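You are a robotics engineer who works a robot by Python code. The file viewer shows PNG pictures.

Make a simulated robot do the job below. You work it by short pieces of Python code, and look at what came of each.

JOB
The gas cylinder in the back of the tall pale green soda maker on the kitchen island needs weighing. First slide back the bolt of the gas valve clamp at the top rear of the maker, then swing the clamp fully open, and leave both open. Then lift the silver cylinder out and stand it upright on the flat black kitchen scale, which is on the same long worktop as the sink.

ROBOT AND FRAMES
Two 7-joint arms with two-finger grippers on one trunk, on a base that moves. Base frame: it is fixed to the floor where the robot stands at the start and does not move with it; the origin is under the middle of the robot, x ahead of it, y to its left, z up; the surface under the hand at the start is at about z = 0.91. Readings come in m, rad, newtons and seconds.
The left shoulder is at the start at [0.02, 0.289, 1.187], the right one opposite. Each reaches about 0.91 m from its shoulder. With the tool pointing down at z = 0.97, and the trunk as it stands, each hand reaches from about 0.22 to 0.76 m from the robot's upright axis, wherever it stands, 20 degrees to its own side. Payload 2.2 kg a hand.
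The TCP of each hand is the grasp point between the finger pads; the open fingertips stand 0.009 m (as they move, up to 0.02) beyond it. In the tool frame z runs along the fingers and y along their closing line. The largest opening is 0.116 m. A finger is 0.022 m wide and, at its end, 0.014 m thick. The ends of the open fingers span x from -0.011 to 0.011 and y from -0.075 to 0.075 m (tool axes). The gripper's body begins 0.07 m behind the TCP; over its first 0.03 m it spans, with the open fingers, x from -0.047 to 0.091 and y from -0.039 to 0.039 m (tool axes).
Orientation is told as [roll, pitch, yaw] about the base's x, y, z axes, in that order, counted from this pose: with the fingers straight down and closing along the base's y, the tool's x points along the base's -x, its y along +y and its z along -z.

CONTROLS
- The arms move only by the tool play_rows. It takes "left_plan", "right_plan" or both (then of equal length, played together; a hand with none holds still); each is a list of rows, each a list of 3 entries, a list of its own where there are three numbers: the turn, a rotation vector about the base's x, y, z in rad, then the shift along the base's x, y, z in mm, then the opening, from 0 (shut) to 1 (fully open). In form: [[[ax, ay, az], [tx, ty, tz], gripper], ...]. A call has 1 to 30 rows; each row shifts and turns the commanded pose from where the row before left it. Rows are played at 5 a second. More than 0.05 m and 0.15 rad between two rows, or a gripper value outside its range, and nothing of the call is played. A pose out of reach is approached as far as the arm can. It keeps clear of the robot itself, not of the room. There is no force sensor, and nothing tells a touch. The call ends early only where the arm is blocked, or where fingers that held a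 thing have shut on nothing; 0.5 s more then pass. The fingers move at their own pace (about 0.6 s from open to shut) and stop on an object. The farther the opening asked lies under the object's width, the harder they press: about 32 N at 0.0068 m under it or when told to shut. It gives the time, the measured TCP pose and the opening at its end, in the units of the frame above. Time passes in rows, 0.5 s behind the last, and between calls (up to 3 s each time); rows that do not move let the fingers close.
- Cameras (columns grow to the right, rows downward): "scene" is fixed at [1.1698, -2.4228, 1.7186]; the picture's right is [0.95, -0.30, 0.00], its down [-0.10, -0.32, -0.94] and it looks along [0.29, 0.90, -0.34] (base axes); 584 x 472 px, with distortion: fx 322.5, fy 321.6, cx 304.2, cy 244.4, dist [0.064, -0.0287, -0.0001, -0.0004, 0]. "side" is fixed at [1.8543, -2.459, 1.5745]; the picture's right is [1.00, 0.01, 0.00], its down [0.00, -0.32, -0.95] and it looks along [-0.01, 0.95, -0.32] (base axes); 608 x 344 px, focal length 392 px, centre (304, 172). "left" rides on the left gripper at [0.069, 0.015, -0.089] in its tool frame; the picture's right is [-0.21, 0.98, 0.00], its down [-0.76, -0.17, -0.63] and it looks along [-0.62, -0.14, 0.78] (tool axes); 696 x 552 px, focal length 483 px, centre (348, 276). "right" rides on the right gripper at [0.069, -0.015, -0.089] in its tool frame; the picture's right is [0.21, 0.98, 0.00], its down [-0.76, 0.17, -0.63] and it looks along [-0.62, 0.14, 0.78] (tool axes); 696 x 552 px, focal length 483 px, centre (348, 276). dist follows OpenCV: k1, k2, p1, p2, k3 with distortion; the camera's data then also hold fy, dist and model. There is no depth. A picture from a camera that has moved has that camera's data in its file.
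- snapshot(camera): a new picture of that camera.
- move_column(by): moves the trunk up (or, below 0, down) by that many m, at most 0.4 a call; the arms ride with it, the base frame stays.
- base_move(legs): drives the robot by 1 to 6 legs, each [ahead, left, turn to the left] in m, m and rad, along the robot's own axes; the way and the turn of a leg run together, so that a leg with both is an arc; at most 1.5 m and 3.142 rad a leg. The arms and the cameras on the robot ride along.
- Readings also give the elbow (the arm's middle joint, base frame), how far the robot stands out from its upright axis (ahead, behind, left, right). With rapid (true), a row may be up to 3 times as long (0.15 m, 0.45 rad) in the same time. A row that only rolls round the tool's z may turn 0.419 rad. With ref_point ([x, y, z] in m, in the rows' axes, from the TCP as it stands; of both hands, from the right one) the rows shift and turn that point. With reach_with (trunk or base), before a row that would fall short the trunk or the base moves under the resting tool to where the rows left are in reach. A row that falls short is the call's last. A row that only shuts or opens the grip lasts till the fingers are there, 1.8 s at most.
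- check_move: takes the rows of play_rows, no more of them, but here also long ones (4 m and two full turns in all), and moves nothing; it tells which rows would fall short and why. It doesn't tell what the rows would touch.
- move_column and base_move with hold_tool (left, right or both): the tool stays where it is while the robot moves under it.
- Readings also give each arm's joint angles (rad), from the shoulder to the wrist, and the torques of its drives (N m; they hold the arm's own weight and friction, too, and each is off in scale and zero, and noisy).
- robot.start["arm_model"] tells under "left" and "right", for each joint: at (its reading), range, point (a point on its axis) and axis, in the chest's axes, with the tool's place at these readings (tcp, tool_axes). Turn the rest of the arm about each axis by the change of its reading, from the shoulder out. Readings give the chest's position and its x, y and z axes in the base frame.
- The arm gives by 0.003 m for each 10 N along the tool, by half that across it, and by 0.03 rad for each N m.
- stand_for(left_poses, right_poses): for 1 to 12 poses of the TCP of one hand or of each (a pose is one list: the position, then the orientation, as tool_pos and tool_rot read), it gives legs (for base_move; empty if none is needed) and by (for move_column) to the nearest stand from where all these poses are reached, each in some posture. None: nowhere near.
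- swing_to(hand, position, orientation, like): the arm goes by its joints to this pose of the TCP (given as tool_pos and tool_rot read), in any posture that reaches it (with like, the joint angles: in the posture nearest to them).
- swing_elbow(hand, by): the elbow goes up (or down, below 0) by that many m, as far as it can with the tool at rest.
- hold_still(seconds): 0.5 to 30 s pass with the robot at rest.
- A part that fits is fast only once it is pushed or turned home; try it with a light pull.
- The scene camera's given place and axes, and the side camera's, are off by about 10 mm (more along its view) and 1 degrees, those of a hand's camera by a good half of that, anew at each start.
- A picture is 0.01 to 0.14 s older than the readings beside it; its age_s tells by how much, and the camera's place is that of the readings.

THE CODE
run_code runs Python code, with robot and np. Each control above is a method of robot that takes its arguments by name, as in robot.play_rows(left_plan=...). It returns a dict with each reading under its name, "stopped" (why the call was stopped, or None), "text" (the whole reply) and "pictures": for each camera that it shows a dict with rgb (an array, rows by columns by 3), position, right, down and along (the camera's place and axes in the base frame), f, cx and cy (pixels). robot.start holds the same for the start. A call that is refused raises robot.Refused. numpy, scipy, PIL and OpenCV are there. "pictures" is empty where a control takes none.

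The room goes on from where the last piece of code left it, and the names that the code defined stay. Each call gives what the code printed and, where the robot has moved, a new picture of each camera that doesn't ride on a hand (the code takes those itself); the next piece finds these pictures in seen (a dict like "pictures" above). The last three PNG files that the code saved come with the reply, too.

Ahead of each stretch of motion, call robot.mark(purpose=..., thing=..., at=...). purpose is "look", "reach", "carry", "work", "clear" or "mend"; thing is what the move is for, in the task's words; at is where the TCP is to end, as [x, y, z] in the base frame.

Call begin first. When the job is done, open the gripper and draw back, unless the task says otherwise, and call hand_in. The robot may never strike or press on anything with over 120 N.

Request:
begin()

```text
The code runs in /workdir/runs/start0.
time: 0.0
left_tool_pos: [0.4597, 0.1166, 1.4645]
left_tool_rot: [0.001, -0.001, 0.001]
left_gripper_width: 0.1142
left_joint angles: [2.709, -0.045, 0.648, 0.75, -0.246, -2.0, 0.51]
left_joint torques: [17.51, 7.41, 3.01, -8.0, 0.01, 0.0, -0.01]
left_elbow: [0.1966, 0.2511, 1.5062]
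right_tool_pos: [0.4713, -0.206, 1.4443]
right_tool_rot: [-0.001, 0.0, 0.001]
right_gripper_width: 0.1142
right_joint angles: [2.749, 0.136, 0.611, 0.944, -0.351, -1.916, 0.417]
right_joint torques: [16.88, 1.52, 3.33, -6.85, 0.11, 0.16, 0.1]
right_elbow: [0.1797, -0.3208, 1.5154]
trunk travel left (down, up): [-0.33, 0.16]
robot x, y, heading: [0.0037, 0.0044, -0.006]
stands out: [0.523, 0.302, 0.354, 0.4]
chest position: [0.0039, -0.0012, 1.1851]
chest axes: [[1.0, 0.0, -0.0036], [0.0, 1.0, 0.0006], [0.0036, -0.0006, 1.0]]
at 0 s; pictures: scene, side
```

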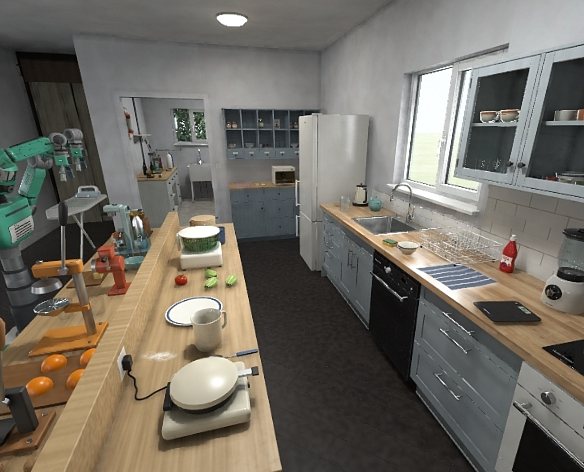

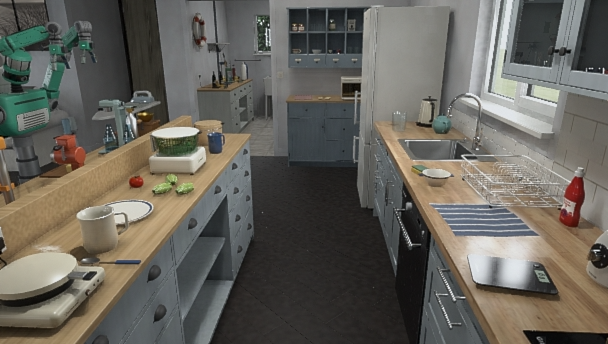

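```python
from PIL import Image
import cv2, json
print(robot.start.keys())
print(robot.start['arm_model'])
P={}
for c in ['left','right','scene','side']:
    r=robot.snapshot(camera=c)
    p=r['pictures'][c]; P[c]=p
    print(c,{k:v for k,v in p.items() if k!='rgb'})
    Image.fromarray(p['rgb']).save(f'{c}0.png')
Image.fromarray(P['left']['rgb']).save('l.png')
Image.fromarray(P['right']['rgb']).save('r.png')
Image.fromarray(P['scene']['rgb'][150:350,0:250]).resize((1250,1000),Image.BICUBIC).save('s.png')
```

```text
dict_keys(['stopped', 'text', 'time', 'left_tool_pos', 'left_tool_rot', 'left_gripper_width', 'left_joint angles', 'left_joint torques', 'left_elbow', 'right_tool_pos', 'right_tool_rot', 'right_gripper_width', 'right_joint angles', 'right_joint torques', 'right_elbow', 'trunk travel left (down, up)', 'robot x, y, heading', 'stands out', 'chest position', 'chest axes', 'pictures', 'arm_model'])
{'left': {'at': [2.70875, -0.0452, 0.64682, 0.75014, -0.24644, -1.99997, 0.50946], 'range': [[-1.15192, 2.96706], [-0.40143, 2.56563], [-2.56563, 2.56563], [0.03491, 2.51327], [-2.86234, 2.86234], [-2.00713, 2.00713], [-3.00197, 3.00197]], 'point': [[0.0158, 0.2164, 0.001], [0.0158, 0.2893, 0.0009], [0.0612, 0.2845, 0.1001], [0.1894, 0.2543, 0.3204], [0.267, 0.2195, 0.3932], [0.4478, 0.1182, 0.4896], [0.4481, 0.1182, 0.4346]], 'axis': [[0.0, -1.0, 0.0006], [-0.9093, 0.0003, 0.4162], [-0.4158, 0.0446, -0.9084], [0.563, 0.797, -0.2186], [-0.7911, 0.4432, -0.4215], [-0.4876, -0.873, -0.0028], [-0.0066, 0.0005, 1.0]], 'slides': [False, False, False, False, False, False, False], 'tcp': [0.4491, 0.1181, 0.2819], 'tool_axes': [[-1.0, -0.0001, -0.0066], [-0.0001, 1.0, -0.0005], [0.0066, -0.0005, -1.0]]}, 'right': {'at': [2.74924, 0.13561, 0.61121, 0.94405, -0.35064, -1.9169,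 0.41731], 'range': [[-1.15192, 2.96706], [-0.40143, 2.56563], [-2.56563, 2.56563], [0.03491, 2.51327], [-2.86234, 2.86234], [-2.00713, 2.00713], [-3.00197, 3.00197]], 'point': [[0.0157, -0.2149, 0.0012], [0.0157, -0.2878, 0.0013], [0.0568, -0.3025, 0.1014], [0.1771, -0.3191, 0.3276], [0.2644, -0.2919, 0.3922], [0.4604, -0.2048, 0.4709], [0.4607, -0.2048, 0.4159]], 'axis': [[0.0, -1.0, 0.0006], [0.9254, -0.0002, -0.379], [0.3755, -0.1347, 0.917], [-0.489, 0.8116, 0.3195], [0.8579, 0.3814, 0.3444], [0.4051, -0.9143, 0.0032], [0.0063, -0.0008, -1.0]], 'slides': [False, False, False, False, False, False, False], 'tcp': [0.4617, -0.2049, 0.2633], 'tool_axes': [[-1.0, 0.0002, -0.0063], [0.0002, 1.0, -0.0008], [0.0063, -0.0008, -1.0]]}}
left {'position': array([0.3897, 0.1306, 1.5517]), 'right': array([ 0.2147,  0.9767, -0.0013]), 'down': array([ 0.7568, -0.1655,  0.6323]), 'along': array([ 0.6174, -0.1367, -0.7746]), 'f': 482.6, 'cx': 348.0, 'cy': 276.0, 'age_s': 0.109}
right {'position': array([ 0.4029, -0.2228,  1.5324]), 'right': array([-2.145e-01,  9.768e-01, -3.000e-04]), 'down': array([0.757 , 0.1664, 0.6319]), 'along': array([ 0.6172,  0.1353, -0.775 ]), 'f': 482.6, 'cx': 348.0, 'cy': 276.0, 'age_s': 0.091}
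scene {'position': array([ 1.1698, -2.4228,  1.7186]), 'right': array([ 0.953, -0.303,  0.   ]), 'down': array([-0.1022, -0.3215, -0.9414]), 'along': array([ 0.2853,  0.8971, -0.3374]), 'f': 322.5, 'cx': 304.2, 'cy': 244.4, 'fy': 321.6, 'dist': array([ 0.064 , -0.0287, -0.0001, -0.0004,  0.    ]), 'model': 'radial', 'age_s': 0.086}
side {'position': array([ 1.8543, -2.459 ,  1.5745]), 'right': array([1.    , 0.0075, 0.    ]), 'down': array([ 0.0024, -0.3187, -0.9479]), 'along': array([-0.0072,  0.9478, -0.3187]), 'f': 392.1, 'cx': 304.0, 'cy': 172.0, 'age_s': 0.094}
at 0 s; pictures: l.png, r.png, s.png
```

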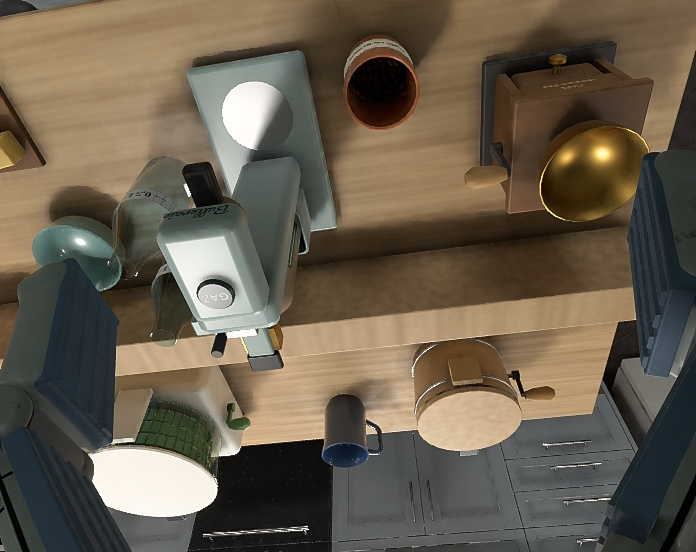

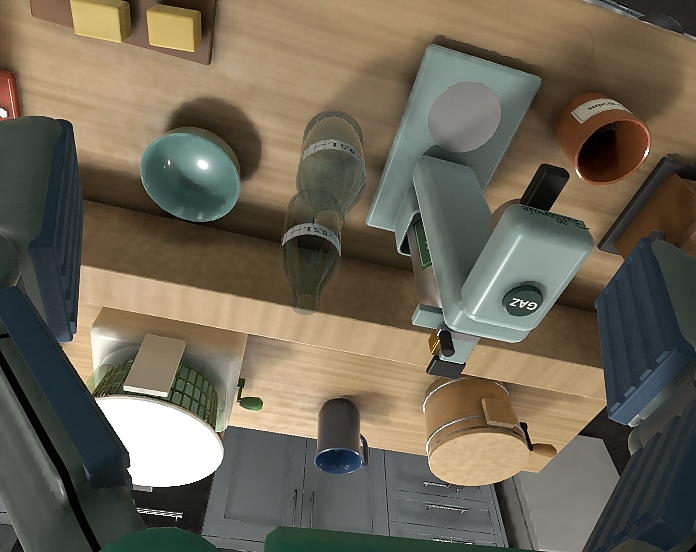

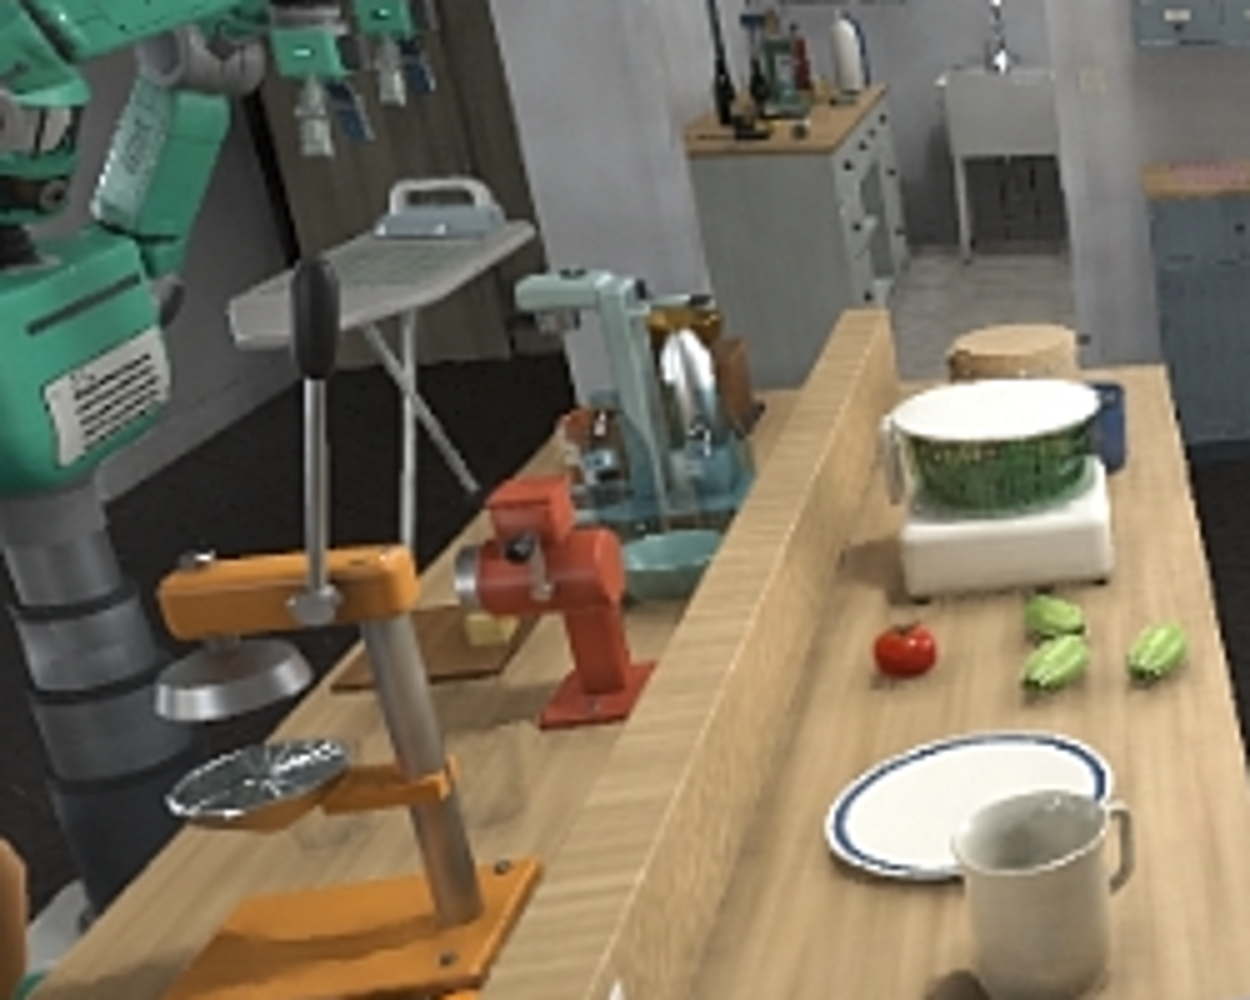

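```python
def crop(p,x0,y0,x1,y1,s,name,grid=20,rot=False):
    im=p['rgb'][y0:y1,x0:x1]
    im=cv2.resize(im,None,fx=s,fy=s,interpolation=cv2.INTER_CUBIC)
    im=np.ascontiguousarray(im)
    if grid:
        for x in range((x0//grid+1)*grid,x1,grid):
            X=int((x-x0+0.5)*s); cv2.line(im,(X,0),(X,10),(255,255,0),1); cv2.putText(im,str(x),(X-12,22),0,0.4,(255,255,0),1)
            for y in range((y0//grid+1)*grid,y1,grid):
                cv2.circle(im,(X,int((y-y0+0.5)*s)),1,(255,0,255),-1)
        for y in range((y0//grid+1)*grid,y1,grid):
            Y=int((y-y0+0.5)*s); cv2.line(im,(0,Y),(10,Y),(255,255,0),1); cv2.putText(im,str(y),(12,Y+4),0,0.4,(255,255,0),1)
    Image.fromarray(im).save(name)
    return im
crop(P['left'],140,220,340,400,6,'a.png')
crop(P['right'],380,200,580,390,6,'b.png')
crop(P['side'],70,75,190,175,10,'c.png',grid=10)
```

```text
at 0 s; pictures: a.png, b.png, c.png
```

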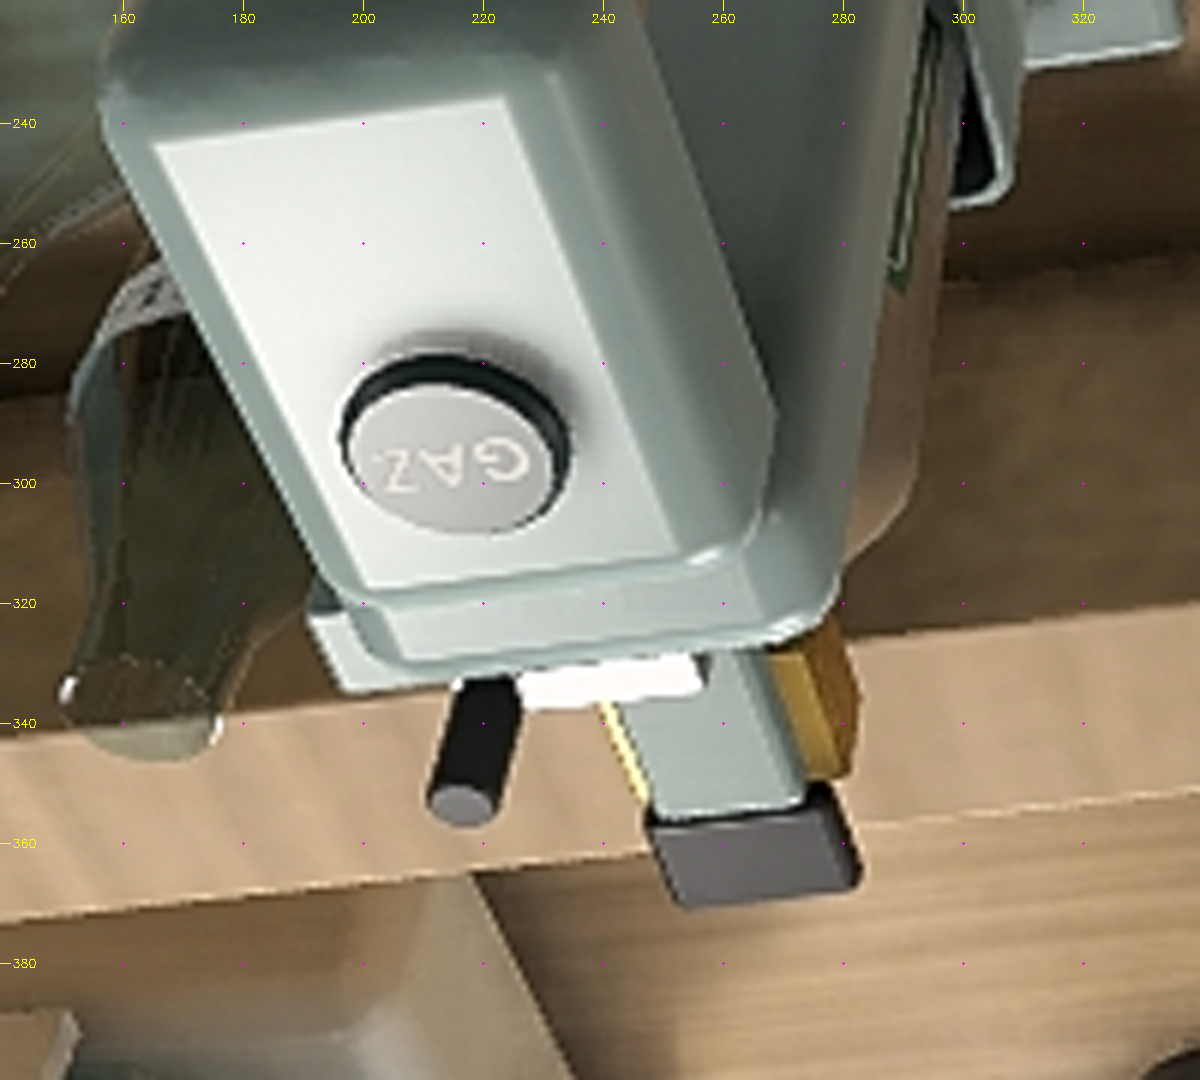

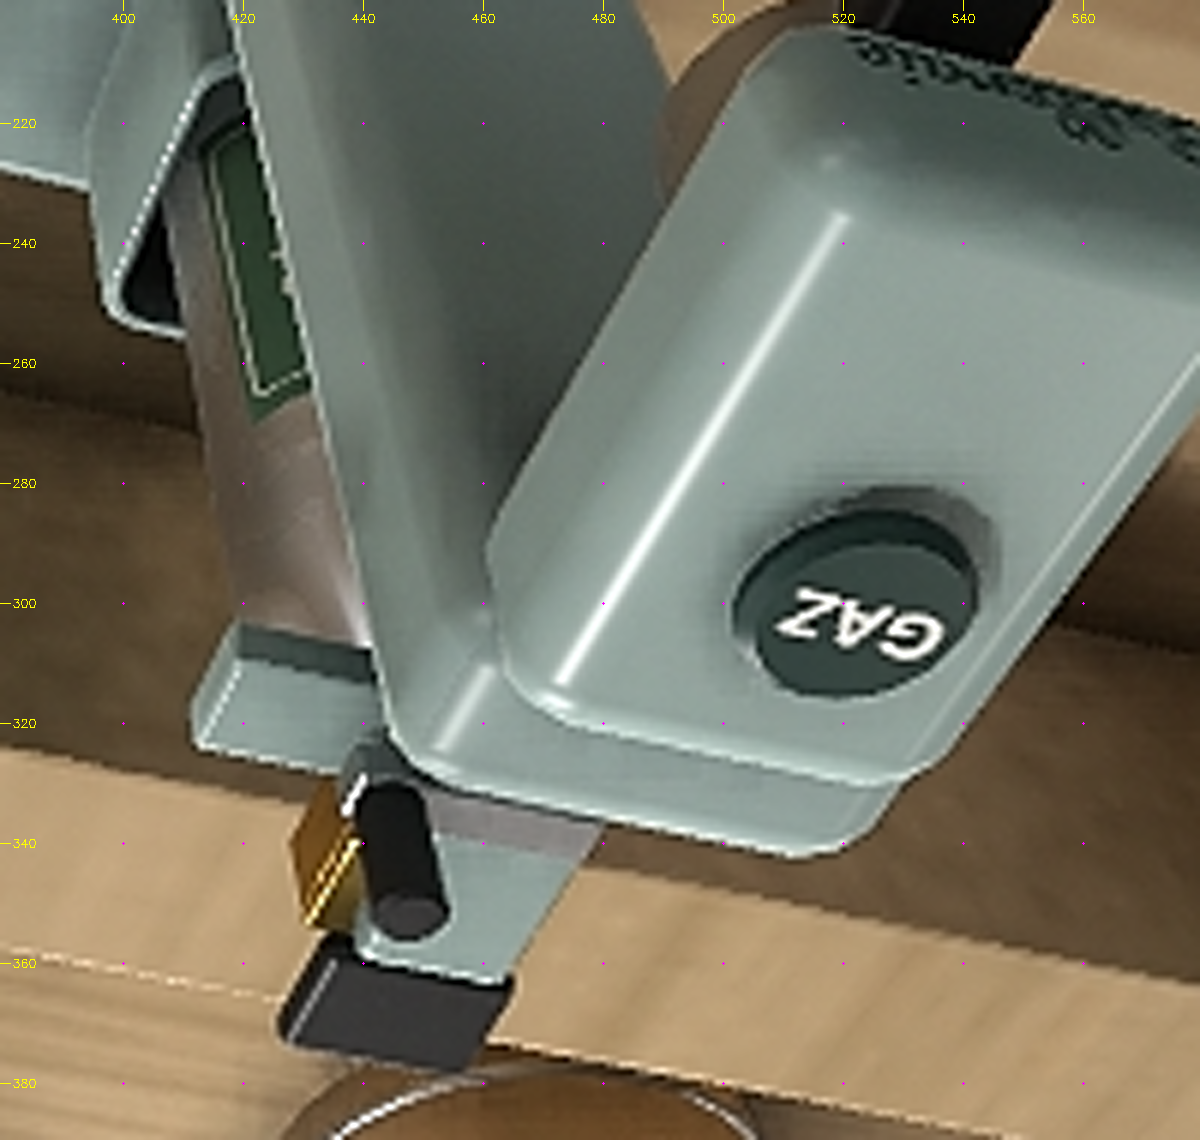

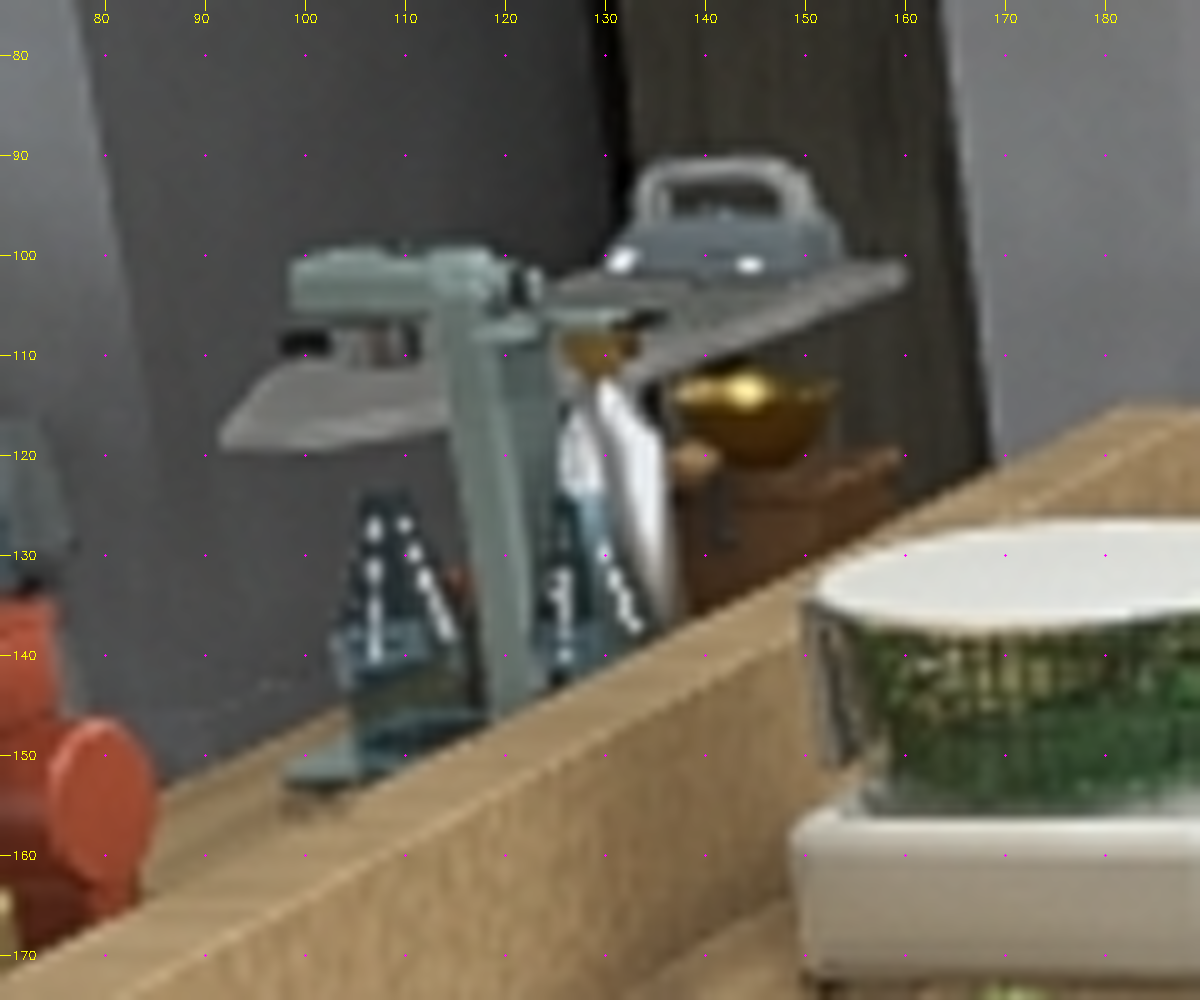

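```python
from scipy.spatial.transform import Rotation as Rot
np.set_printoptions(precision=4,suppress=True,linewidth=160)
def ray(p,u,v):
    if 'dist' in p:
        K=np.array([[p['f'],0,p['cx']],[0,p['fy'],p['cy']],[0,0,1]])
        x,y=cv2.undistortPoints(np.array([[[u,v]]],float),K,np.array(p['dist']))[0,0]
    else:
        x=(u-p['cx'])/p['f']; y=(v-p['cy'])/p['f']
    d=x*np.array(p['right'])+y*np.array(p['down'])+np.array(p['along'])
    return np.array(p['position']),d/np.linalg.norm(d)
def proj(p,X):
    d=np.array(X,float)-p['position']
    x=d@p['right']/(d@p['along']); y=d@p['down']/(d@p['along'])
    if 'dist' in p:
        k1,k2,p1,p2,k3=p['dist']; r2=x*x+y*y; s=1+k1*r2+k2*r2*r2
        x,y=x*s+2*p1*x*y+p2*(r2+2*x*x), y*s+p1*(r2+2*y*y)+2*p2*x*y
        return np.array([p['cx']+p['f']*x,p['cy']+p['fy']*y])
    return np.array([p['cx']+p['f']*x,p['cy']+p['f']*y])
def tri(*obs):
    A=np.zeros((3,3));b=np.zeros(3)
    for p,u,v in obs:
        o,d=ray(p,u,v); M=np.eye(3)-np.outer(d,d); A+=M;b+=M@o
    X=np.linalg.solve(A,b)
    return X,[np.round(proj(p,X)-[u,v],1) for p,u,v in obs]
def onz(p,u,v,z):
    o,d=ray(p,u,v); return o+d*(z-o[2])/d[2]
L=P['left'];R=P['right']
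def la(x,y): return (L,140+x/6-.5,220+y/6-.5)
def rb(x,y): return (R,380+x/6-.5,200+y/6-.5)
pts={'knob top':(la(462,806),rb(411,919)),
'tip far -y':(la(682,906),rb(292,1042)),
'tip far +y':(la(850,885),rb(462,1070)),
'lever end -y':(la(660,817),rb(368,955)),
'lever end +y':(la(800,801),rb(503,978)),
'gaz':(la(452,458),rb(862,620)),
'bracket far -y':(la(340,690),rb(205,742)),
'bracket near -y':(la(309,618),rb(243,662)),
'bolt end far':(la(703,692),rb(581,857)),
'base near -y':((L,187,71),(R,431,41)),
'base near +y':((L,302,50),(R,542,78)),
'disc':((L,257.5,115.5),(R,464.5,116.5)),
'mug':((L,345,453),(R,339,461)),
'pot':((L,381,92),(R,614,151)),
}
for k,v in pts.items(): print(k,*tri(*v))
```

```text
knob top [ 0.7013 -0.0663  1.243 ] [array([-0.1, -0.8]), array([-0.1,  0.9])]
tip far -y [ 0.7679 -0.0583  1.2109] [array([-0. , -0.4]), array([-0. ,  0.5])]
tip far +y [ 0.7691 -0.027   1.2107] [array([-0. , -0.5]), array([-0. ,  0.5])]
lever end -y [ 0.7431 -0.0535  1.2118] [array([-0.1, -0.6]), array([-0.1,  0.7])]
lever end +y [ 0.7452 -0.0287  1.2107] [array([-0.1, -0.8]), array([-0.1,  0.9])]
gaz [ 0.6237 -0.0339  1.253 ] [array([-0.2, -1.1]), array([-0.2,  1.2])]
bracket far -y [ 0.701  -0.0949  1.2122] [array([-0.1, -0.6]), array([-0.1,  0.8])]
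bracket near -y [ 0.685  -0.0938  1.2109] [array([-0.1, -0.9]), array([-0.1,  1. ])]
bolt end far [ 0.7071 -0.032   1.2191] [array([-0.2, -1.2]), array([-0.1,  1.4])]
base near -y [ 0.5206 -0.1005  0.9371] [array([-0.4, -1.1]), array([-0.3,  1.2])]
base near +y [0.5299 0.0428 0.9346] [array([0.1, 0.4]), array([ 0.2, -0.4])]
disc [ 0.5915 -0.0333  0.9424] [array([0.1, 0.3]), array([ 0.1, -0.4])]
mug [ 1.2246 -0.0593  1.0484] [array([0.1, 1.8]), array([ 0.3, -1.8])]
pot [0.5715 0.127  1.0119] [array([-0.1, -0.6]), array([-0.1,  0.6])]
at 0 s; pictures: none, as the robot has not moved
```

```python
crop(P['scene'],100,80,400,330,4,'a.png')
crop(P['side'],170,60,470,290,4,'b.png')
crop(P['scene'],284,200,584,472,4,'c.png')
```

```text
at 0 s; pictures: a.png, b.png, c.png
```

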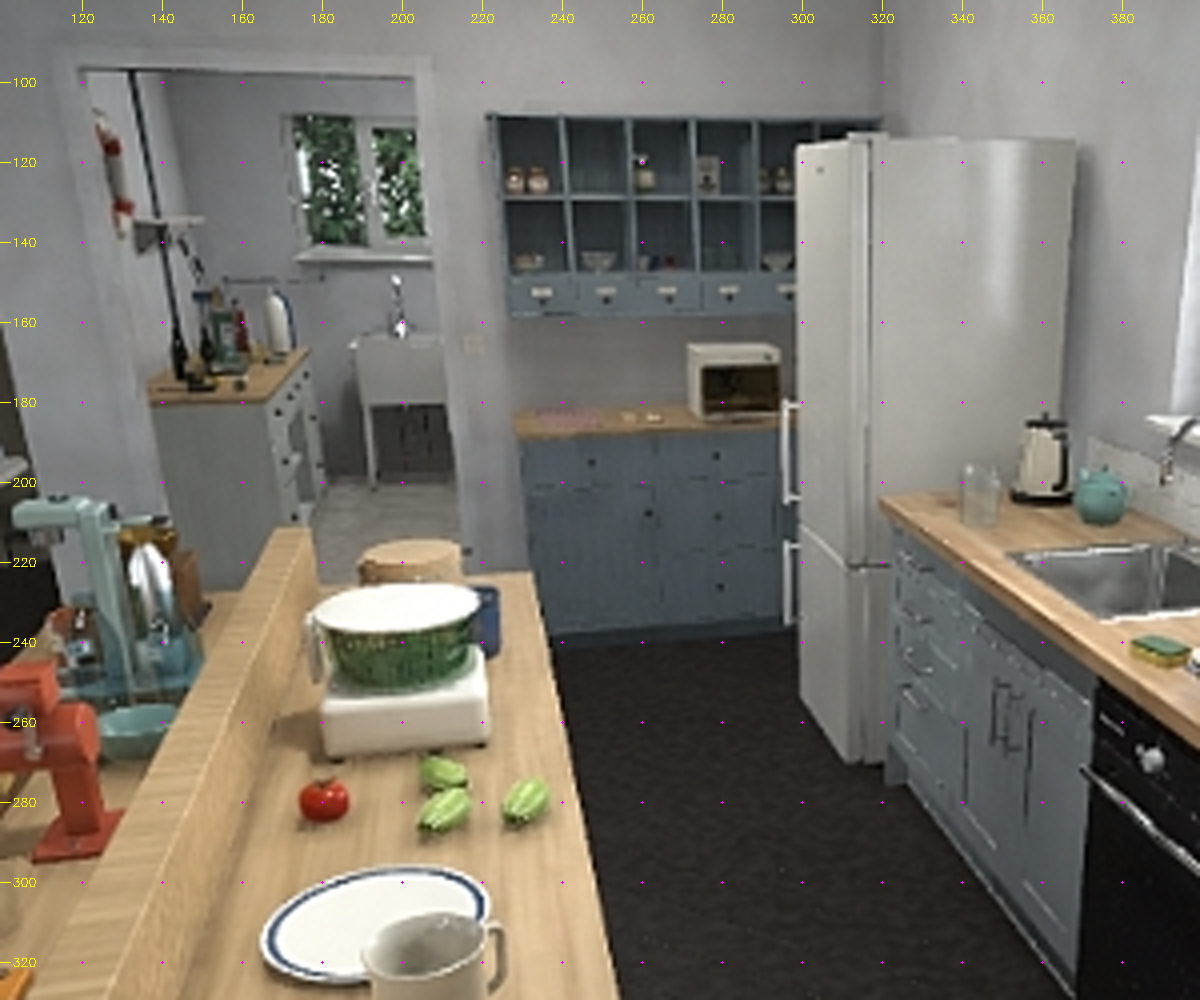

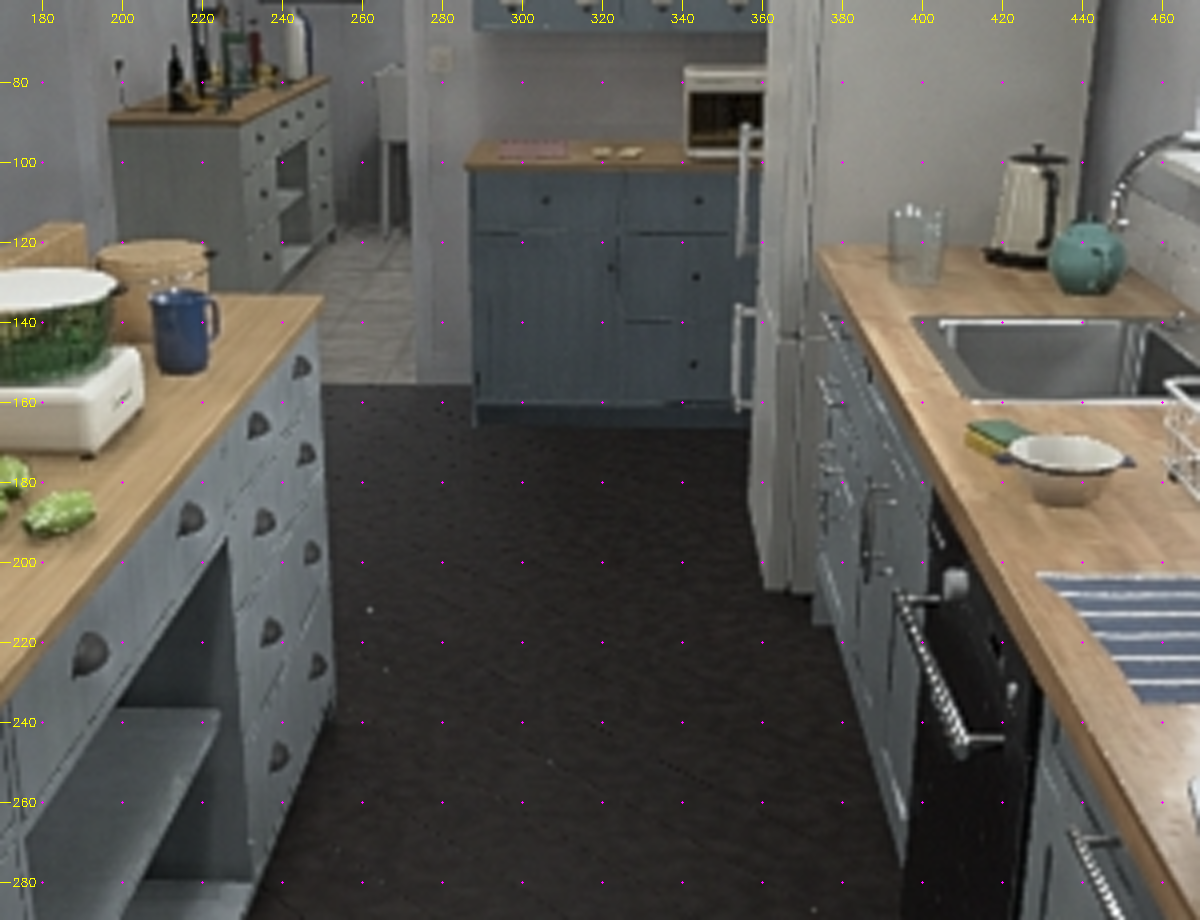

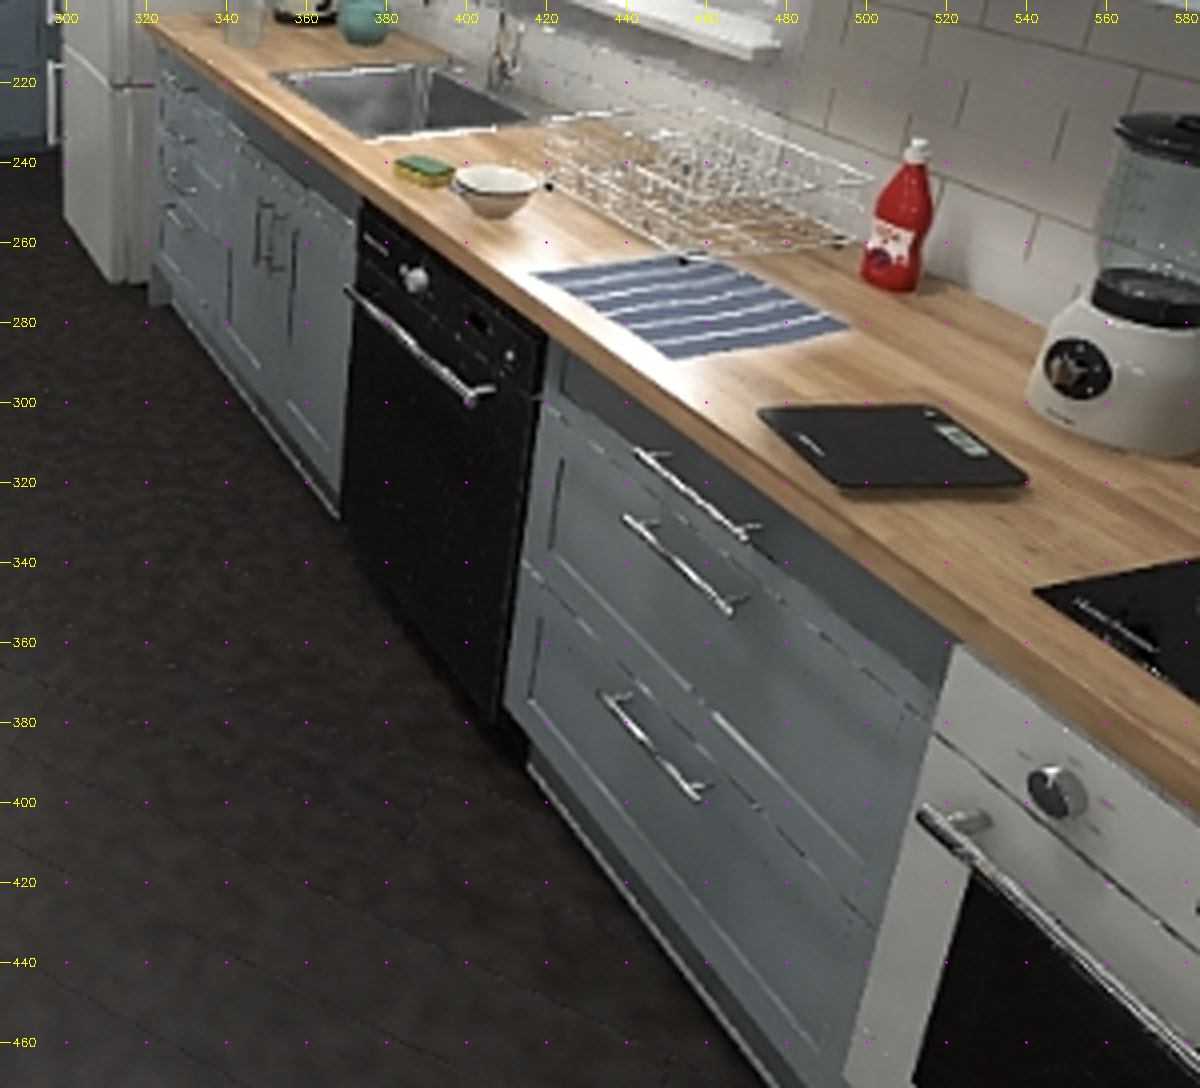

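```python
S=P['scene'];D=P['side']
def sa(x,y): return (S,100+x/4-.5,80+y/4-.5)
def db(x,y): return (D,170+x/4-.5,60+y/4-.5)
def sc(x,y): return (S,284+x/4-.5,200+y/4-.5)
pts={'island corner':(sa(532,572),db(323,296)),
'divider end +x':(sa(311,529),db(85,223)),
'counter corner':(sa(880,497),db(817,247)),
'fridge foot':(sa(846,762),db(768,590)),
'fridge foot far':(sa(800,698),db(749,505)),
'dresser top corner':(sa(516,435),db(466,165)),
'sink corner far':(sa(1005,553),db(912,317)),
'towel far':(sc(528,274),db(1035,573)),
'towel near':(sc(670,361),db(1140,703)),
'tomato':(sa(323,800),(D,135.5,181)),
'scale far left':(sc(757,410),(D,467,254.5)),
'scale near left':(sc(840,488),(D,475,284)),
'scale near right':(sc(1033,481),(D,559,292)),
'scale far right':(sc(930,403),(D,543,262)),
'hob':(sc(1033,591),(D,523,330)),
'fridge handle':(sa(785,403),db(745,128)),
'dw handle far':(sc(348,289),db(900,598)),
'dw handle near':(sc(472,400),db(962,748)),
'gaz':(sa(58,497),(D,110,98.5)),
}
for k,v in pts.items(): print(k,*tri(*v),'| z.91',onz(*v[0],.91)[:2],onz(*v[1],.91)[:2])
for n,q in [('wall floor',db(440,384)),('dresser foot',db(475,428)),('island foot',db(335,712)),('fridge foot',db(768,590))]: print(n,onz(*q,0))
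print('L island corner',onz(L,592,414,.91),onz(L,240,445,.91),onz(L,615,322,.91),'near edge',onz(L,0,15,.91),onz(L,40,0,.91),onz(R,580,0,.91),onz(R,695,37,.91), onz(R,420,453,.91))
for c in (S,D):
    print([proj(c,x) for x in ([0.6237,-0.0339,1.253],[0.768,-0.058,1.21],[0.4713, -0.206, 1.4443],[0.4597, 0.1166, 1.4645])])
crop(P['scene'],0,100,200,400,4,'a.png')
crop(P['side'],0,0,220,220,5,'b.png')
crop(P['side'],420,160,608,344,6,'c.png')
```

```text
island corner [1.4125 0.5416 0.8892] [array([-0.1,  0.8]), array([ 0.1, -0.9])] | z.91 [1.4096 0.4921] [1.4287 0.4215]
divider end +x [0.9535 0.5579 1.025 ] [array([-0. ,  0.3]), array([ 0. , -0.3])] | z.91 [0.9173 1.0659] [0.7693 1.1718]
counter corner [2.4585 1.0455 0.8893] [array([-0.1,  0.7]), array([ 0.2, -0.9])] | z.91 [2.4402 0.9934] [2.4319 0.8985]
fridge foot [ 2.4081  1.1828 -0.0105] [array([-0. ,  0.8]), array([ 0.1, -1. ])] | z.91 [ 1.7528 -0.7261] [ 2.0844 -0.9425]
fridge foot far [ 2.4293  1.7653 -0.0044] [array([-0. ,  0.5]), array([ 0.1, -0.5])] | z.91 [ 1.7635 -0.4496] [ 2.0949 -0.6887]
dresser top corner [1.5775 2.78   0.8229] [array([-0. ,  0.8]), array([ 0.1, -0.9])] | z.91 [1.5445 2.3361] [1.6114 2.1026]
sink corner far [2.5128 0.3201 0.903 ] [array([-0.1,  0.7]), array([ 0.2, -0.9])] | z.91 [2.513  0.3192] [2.4986 0.2641]
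towel far [ 2.3847 -0.8756  0.9022] [array([0. , 0.1]), array([-0. , -0.1])] | z.91 [ 2.3737 -0.8896] [ 2.3782 -0.8948]
towel near [ 2.3953 -1.1685  0.8978] [array([0., 0.]), array([-0.,  0.])] | z.91 [ 2.3772 -1.1871] [ 2.3855 -1.1919]
tomato [ 1.0082 -0.6421  0.9165] [array([-0. ,  0.4]), array([ 0.1, -0.4])] | z.91 [ 1.0069 -0.6228] [ 1.0016 -0.6297]
scale far left [ 2.3747 -1.3345  0.9167] [array([0. , 0.3]), array([ 0.1, -0.4])] | z.91 [ 2.3868 -1.3233] [ 2.3788 -1.3255]
scale near left [ 2.3387 -1.4892  0.9111] [array([0. , 0.3]), array([ 0. , -0.4])] | z.91 [ 2.3419 -1.4863] [ 2.3386 -1.4895]
scale near right [ 2.5468 -1.5397  0.9171] [array([-0. , -0.6]), array([-0.1,  0.9])] | z.91 [ 2.5548 -1.5353] [ 2.5571 -1.5256]
scale far right [ 2.6013 -1.3696  0.91  ] [array([0., 0.]), array([0., 0.])] | z.91 [ 2.6011 -1.3698] [ 2.6013 -1.3696]
hob [ 2.3823 -1.6718  0.9035] [array([-0. , -0.3]), array([-0. ,  0.5])] | z.91 [ 2.3713 -1.6791] [ 2.3781 -1.6779]
fridge handle [2.3667 1.7123 1.0711] [array([-0.1,  0.6]), array([ 0.1, -0.7])] | z.91 [2.6821 2.7969] [2.5199 2.9721]
dw handle far [ 2.3592 -0.3876  0.6611] [array([-0. ,  0.7]), array([ 0.2, -1. ])] | z.91 [ 2.0845 -0.8574] [ 2.2187 -0.962 ]
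dw handle near [ 2.3334 -0.843   0.6703] [array([0. , 0.3]), array([ 0.1, -0.4])] | z.91 [ 2.0693 -1.2015] [ 2.2055 -1.2743]
gaz [0.6109 0.0277 1.2287] [array([-0. ,  0.5]), array([ 0. , -0.6])] | z.91 [0.2419 1.6521] [-0.5133  2.2713]
wall floor [1.4602 2.9665 0.    ]
dresser foot [1.6099 2.4488 0.    ]
island foot [1.4047 0.4903 0.    ]
fridge foot [ 2.3995  1.1344 -0.    ]
L island corner [1.407 0.465 0.91 ] [ 1.3581 -0.349   0.91  ] [1.1151 0.4787 0.91  ] near edge [ 0.4204 -0.3017  0.91  ] [ 0.4166 -0.2455  0.91  ] [0.4473 0.0563 0.91  ] [0.4533 0.2092 0.91  ] [1.3914 0.1691 0.91  ]
[array([113.3741, 202.5089]), array([138.8836, 208.3491]), array([ 68.7636, 177.1498]), array([ 82.8386, 167.3785])]
[array([106.7304,  95.3508]), array([129.4426, 102.9974]), array([59.0587, 64.7909]), array([87.1079, 58.4631])]
at 0 s; pictures: a.png, b.png, c.png
```

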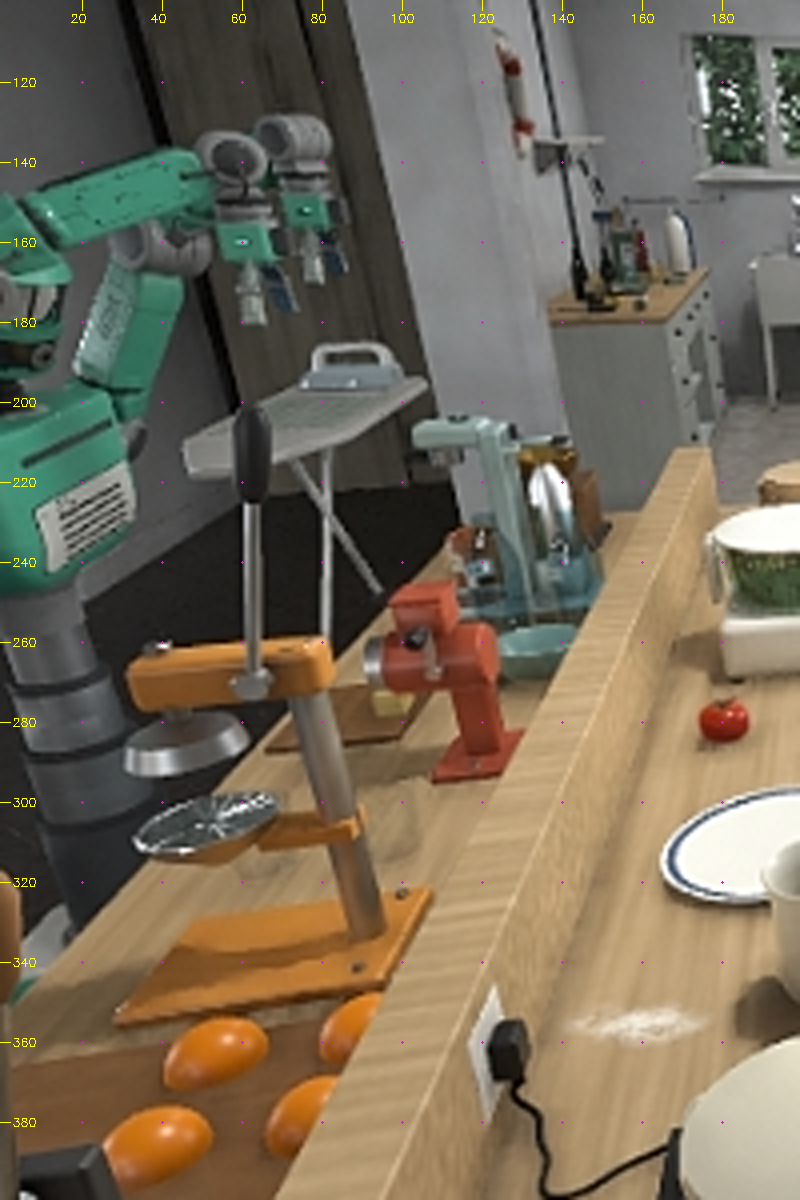

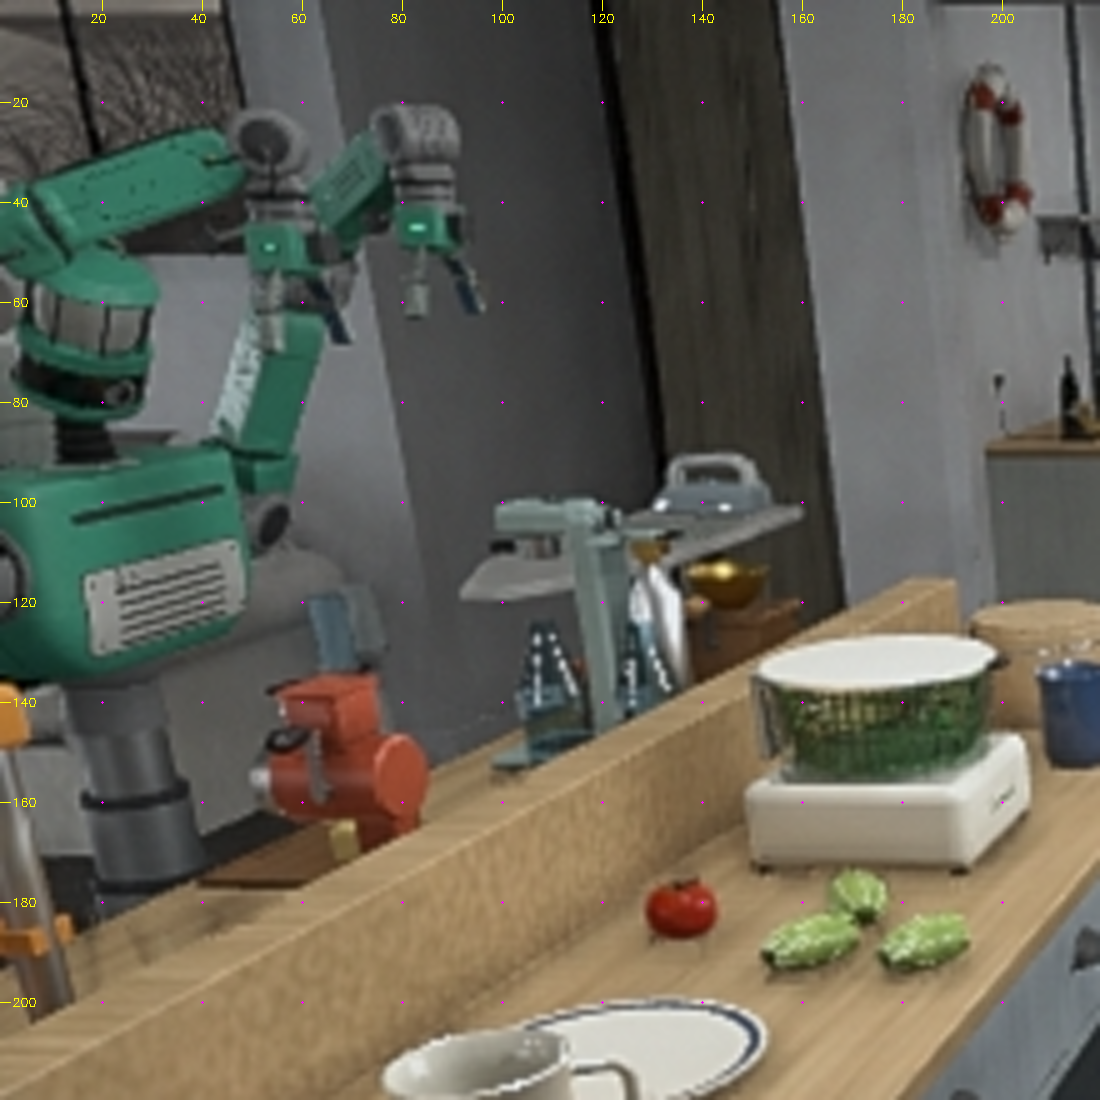

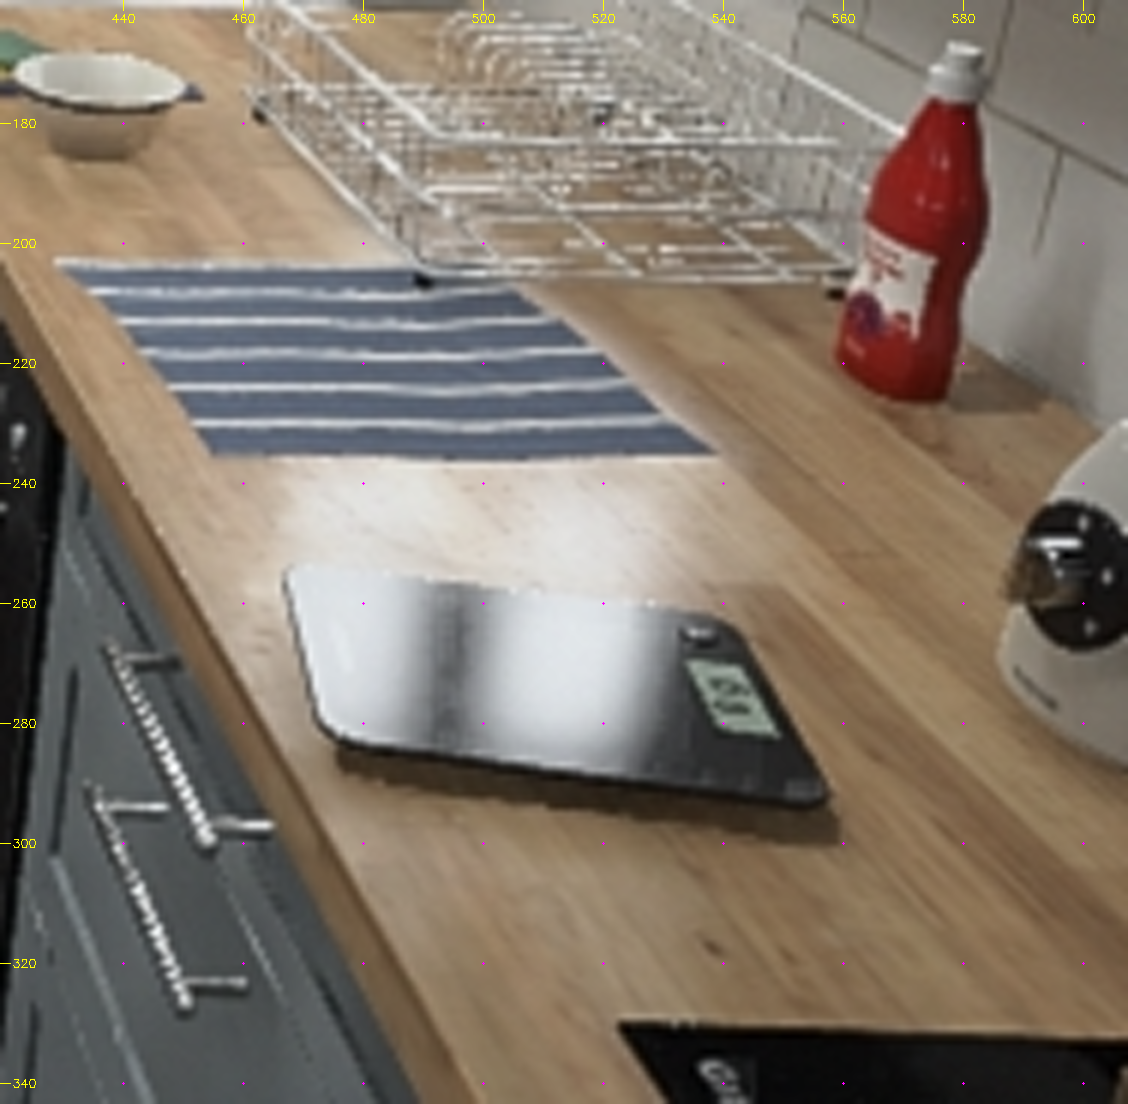

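```python
from scipy.optimize import least_squares
yawM=-0.06
eu=np.array([np.cos(yawM),np.sin(yawM),0]); ev=np.array([-np.sin(yawM),np.cos(yawM),0]); ez=np.array([0,0,1.])
O=np.array([0.70,-0.0385,0])
def M(u,v,z): return O+u*eu+v*ev+z*ez
def toM(X): d=np.array(X)-O; return np.array([d@eu,d@ev,d[2]])
def sym(a,b):
    f=lambda x: np.r_[proj(a[0],M(x[0],x[1],x[2]))-a[1:],proj(b[0],M(x[0],-x[1],x[2]))-b[1:]]
    s=least_squares(f,[0,0.03,1.0]); return s.x,s.fun.round(1)
print('pocket far corner',sym(la(1012,198),rb(100,318)))
print('base far corner',sym((L,337,227),(R,366,224)))
print('cyl shoulder',sym(la(915,480),rb(236,600)))
print('brass far top',sym(la(845,777),rb(312,925)))
print('col top far',sym(la(825,630),rb(400,765)))
for k,v in {'knob':(la(462,806),rb(411,919)),'gaz':(la(452,458),rb(862,620)),'bottle2 top':(la(142,708),(R,305,302)),
 'board tip':((S,106,196),(D,160,102)),'board end':((S,46,216),(D,92,118)),'iron':((S,87,186),(D,141.5,91))}.items():
    X,e=tri(*v); print(k,X,toM(X),e)
print('board foot',onz(S,94,247,0),onz(S,81,260,0))
AM=robot.start['arm_model']
def fk(hand,q,chest_p=None,chest_R=None,pts=False):
    m=AM[hand]; Rr=np.eye(3); t=np.zeros(3); out=[]
    for i in range(7):
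        a=np.array(m['axis'][i]);a/=np.linalg.norm(a); p=np.array(m['point'][i])
        out.append(Rr@p+t)
        Ri=Rot.from_rotvec(a*(q[i]-m['at'][i])).as_matrix()
        t=t+Rr@(p-Ri@p); Rr=Rr@Ri
    pos=Rr@np.array(m['tcp'])+t; Rt=Rr@np.array(m['tool_axes']).T
    if chest_p is not None:
        pos=chest_p+chest_R@pos; Rt=chest_R@Rt; out=[chest_p+chest_R@o for o in out]
    return (pos,Rt,np.array(out)) if pts else (pos,Rt)
st=robot.start
print(fk('right',st['right_joint angles'],np.array(st['chest position']),np.array(st['chest axes']).T))
R0=np.diag([-1.,1,-1])
def rpy2R(r): return Rot.from_euler('xyz',r).as_matrix()@R0
def R2rpy(Rm): return Rot.from_matrix(Rm@R0.T).as_euler('xyz')
import inspect
print([a for a in dir(robot) if not a.startswith('_')])
crop(P['scene'],95,190,165,265,16,'a.png',grid=10)
```

```text
pocket far corner (array([0.083 , 0.0273, 0.9869]), array([-0. ,  0.1, -0. , -0.1]))
base far corner (array([0.0913, 0.067 , 0.9175]), array([-0.1,  0.3, -0. , -0.3]))
cyl shoulder (array([0.0429, 0.0262, 1.1301]), array([ 0.1, -1.3,  0. ,  1.3]))
brass far top (array([0.0503, 0.0182, 1.2011]), array([ 0. , -0.6, -0. ,  0.6]))
col top far (array([-0.0139,  0.0343,  1.2293]), array([ 0.1, -1.3, -0. ,  1.3]))
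knob [ 0.7013 -0.0663  1.243 ] [ 0.003  -0.0277  1.243 ] [array([-0.1, -0.8]), array([-0.1,  0.9])]
gaz [ 0.6237 -0.0339  1.253 ] [-0.0765 -0.      1.253 ] [array([-0.2, -1.1]), array([-0.2,  1.2])]
bottle2 top [ 0.7716 -0.1917  1.1306] [ 0.0807 -0.1486  1.1306] [array([-0.1, -0.9]), array([-0.2,  1. ])]
board tip [-0.0722  2.6939  0.8112] [-0.9346  2.6812  0.8112] [array([-0. ,  0.4]), array([ 0. , -0.4])]
board end [-0.3628  1.5438  0.8265] [-1.1558  1.5157  0.8265] [array([-0.1,  1.4]), array([ 0.2, -1.4])]
iron [-0.2066  2.4809  0.9837] [-1.0561  2.4605  0.9837] [array([-0. ,  0.8]), array([ 0.1, -0.8])]
board foot [-0.441   2.9977  0.    ] [-0.4657  2.4653  0.    ]
(array([ 0.4668, -0.2065,  1.4465]), array([[-1.    ,  0.0004,  0.0034],
       [ 0.0004,  1.    ,  0.0002],
       [-0.0034,  0.0002, -1.    ]]))
['Refused', 'start']
at 0 s; pictures: a.png
```

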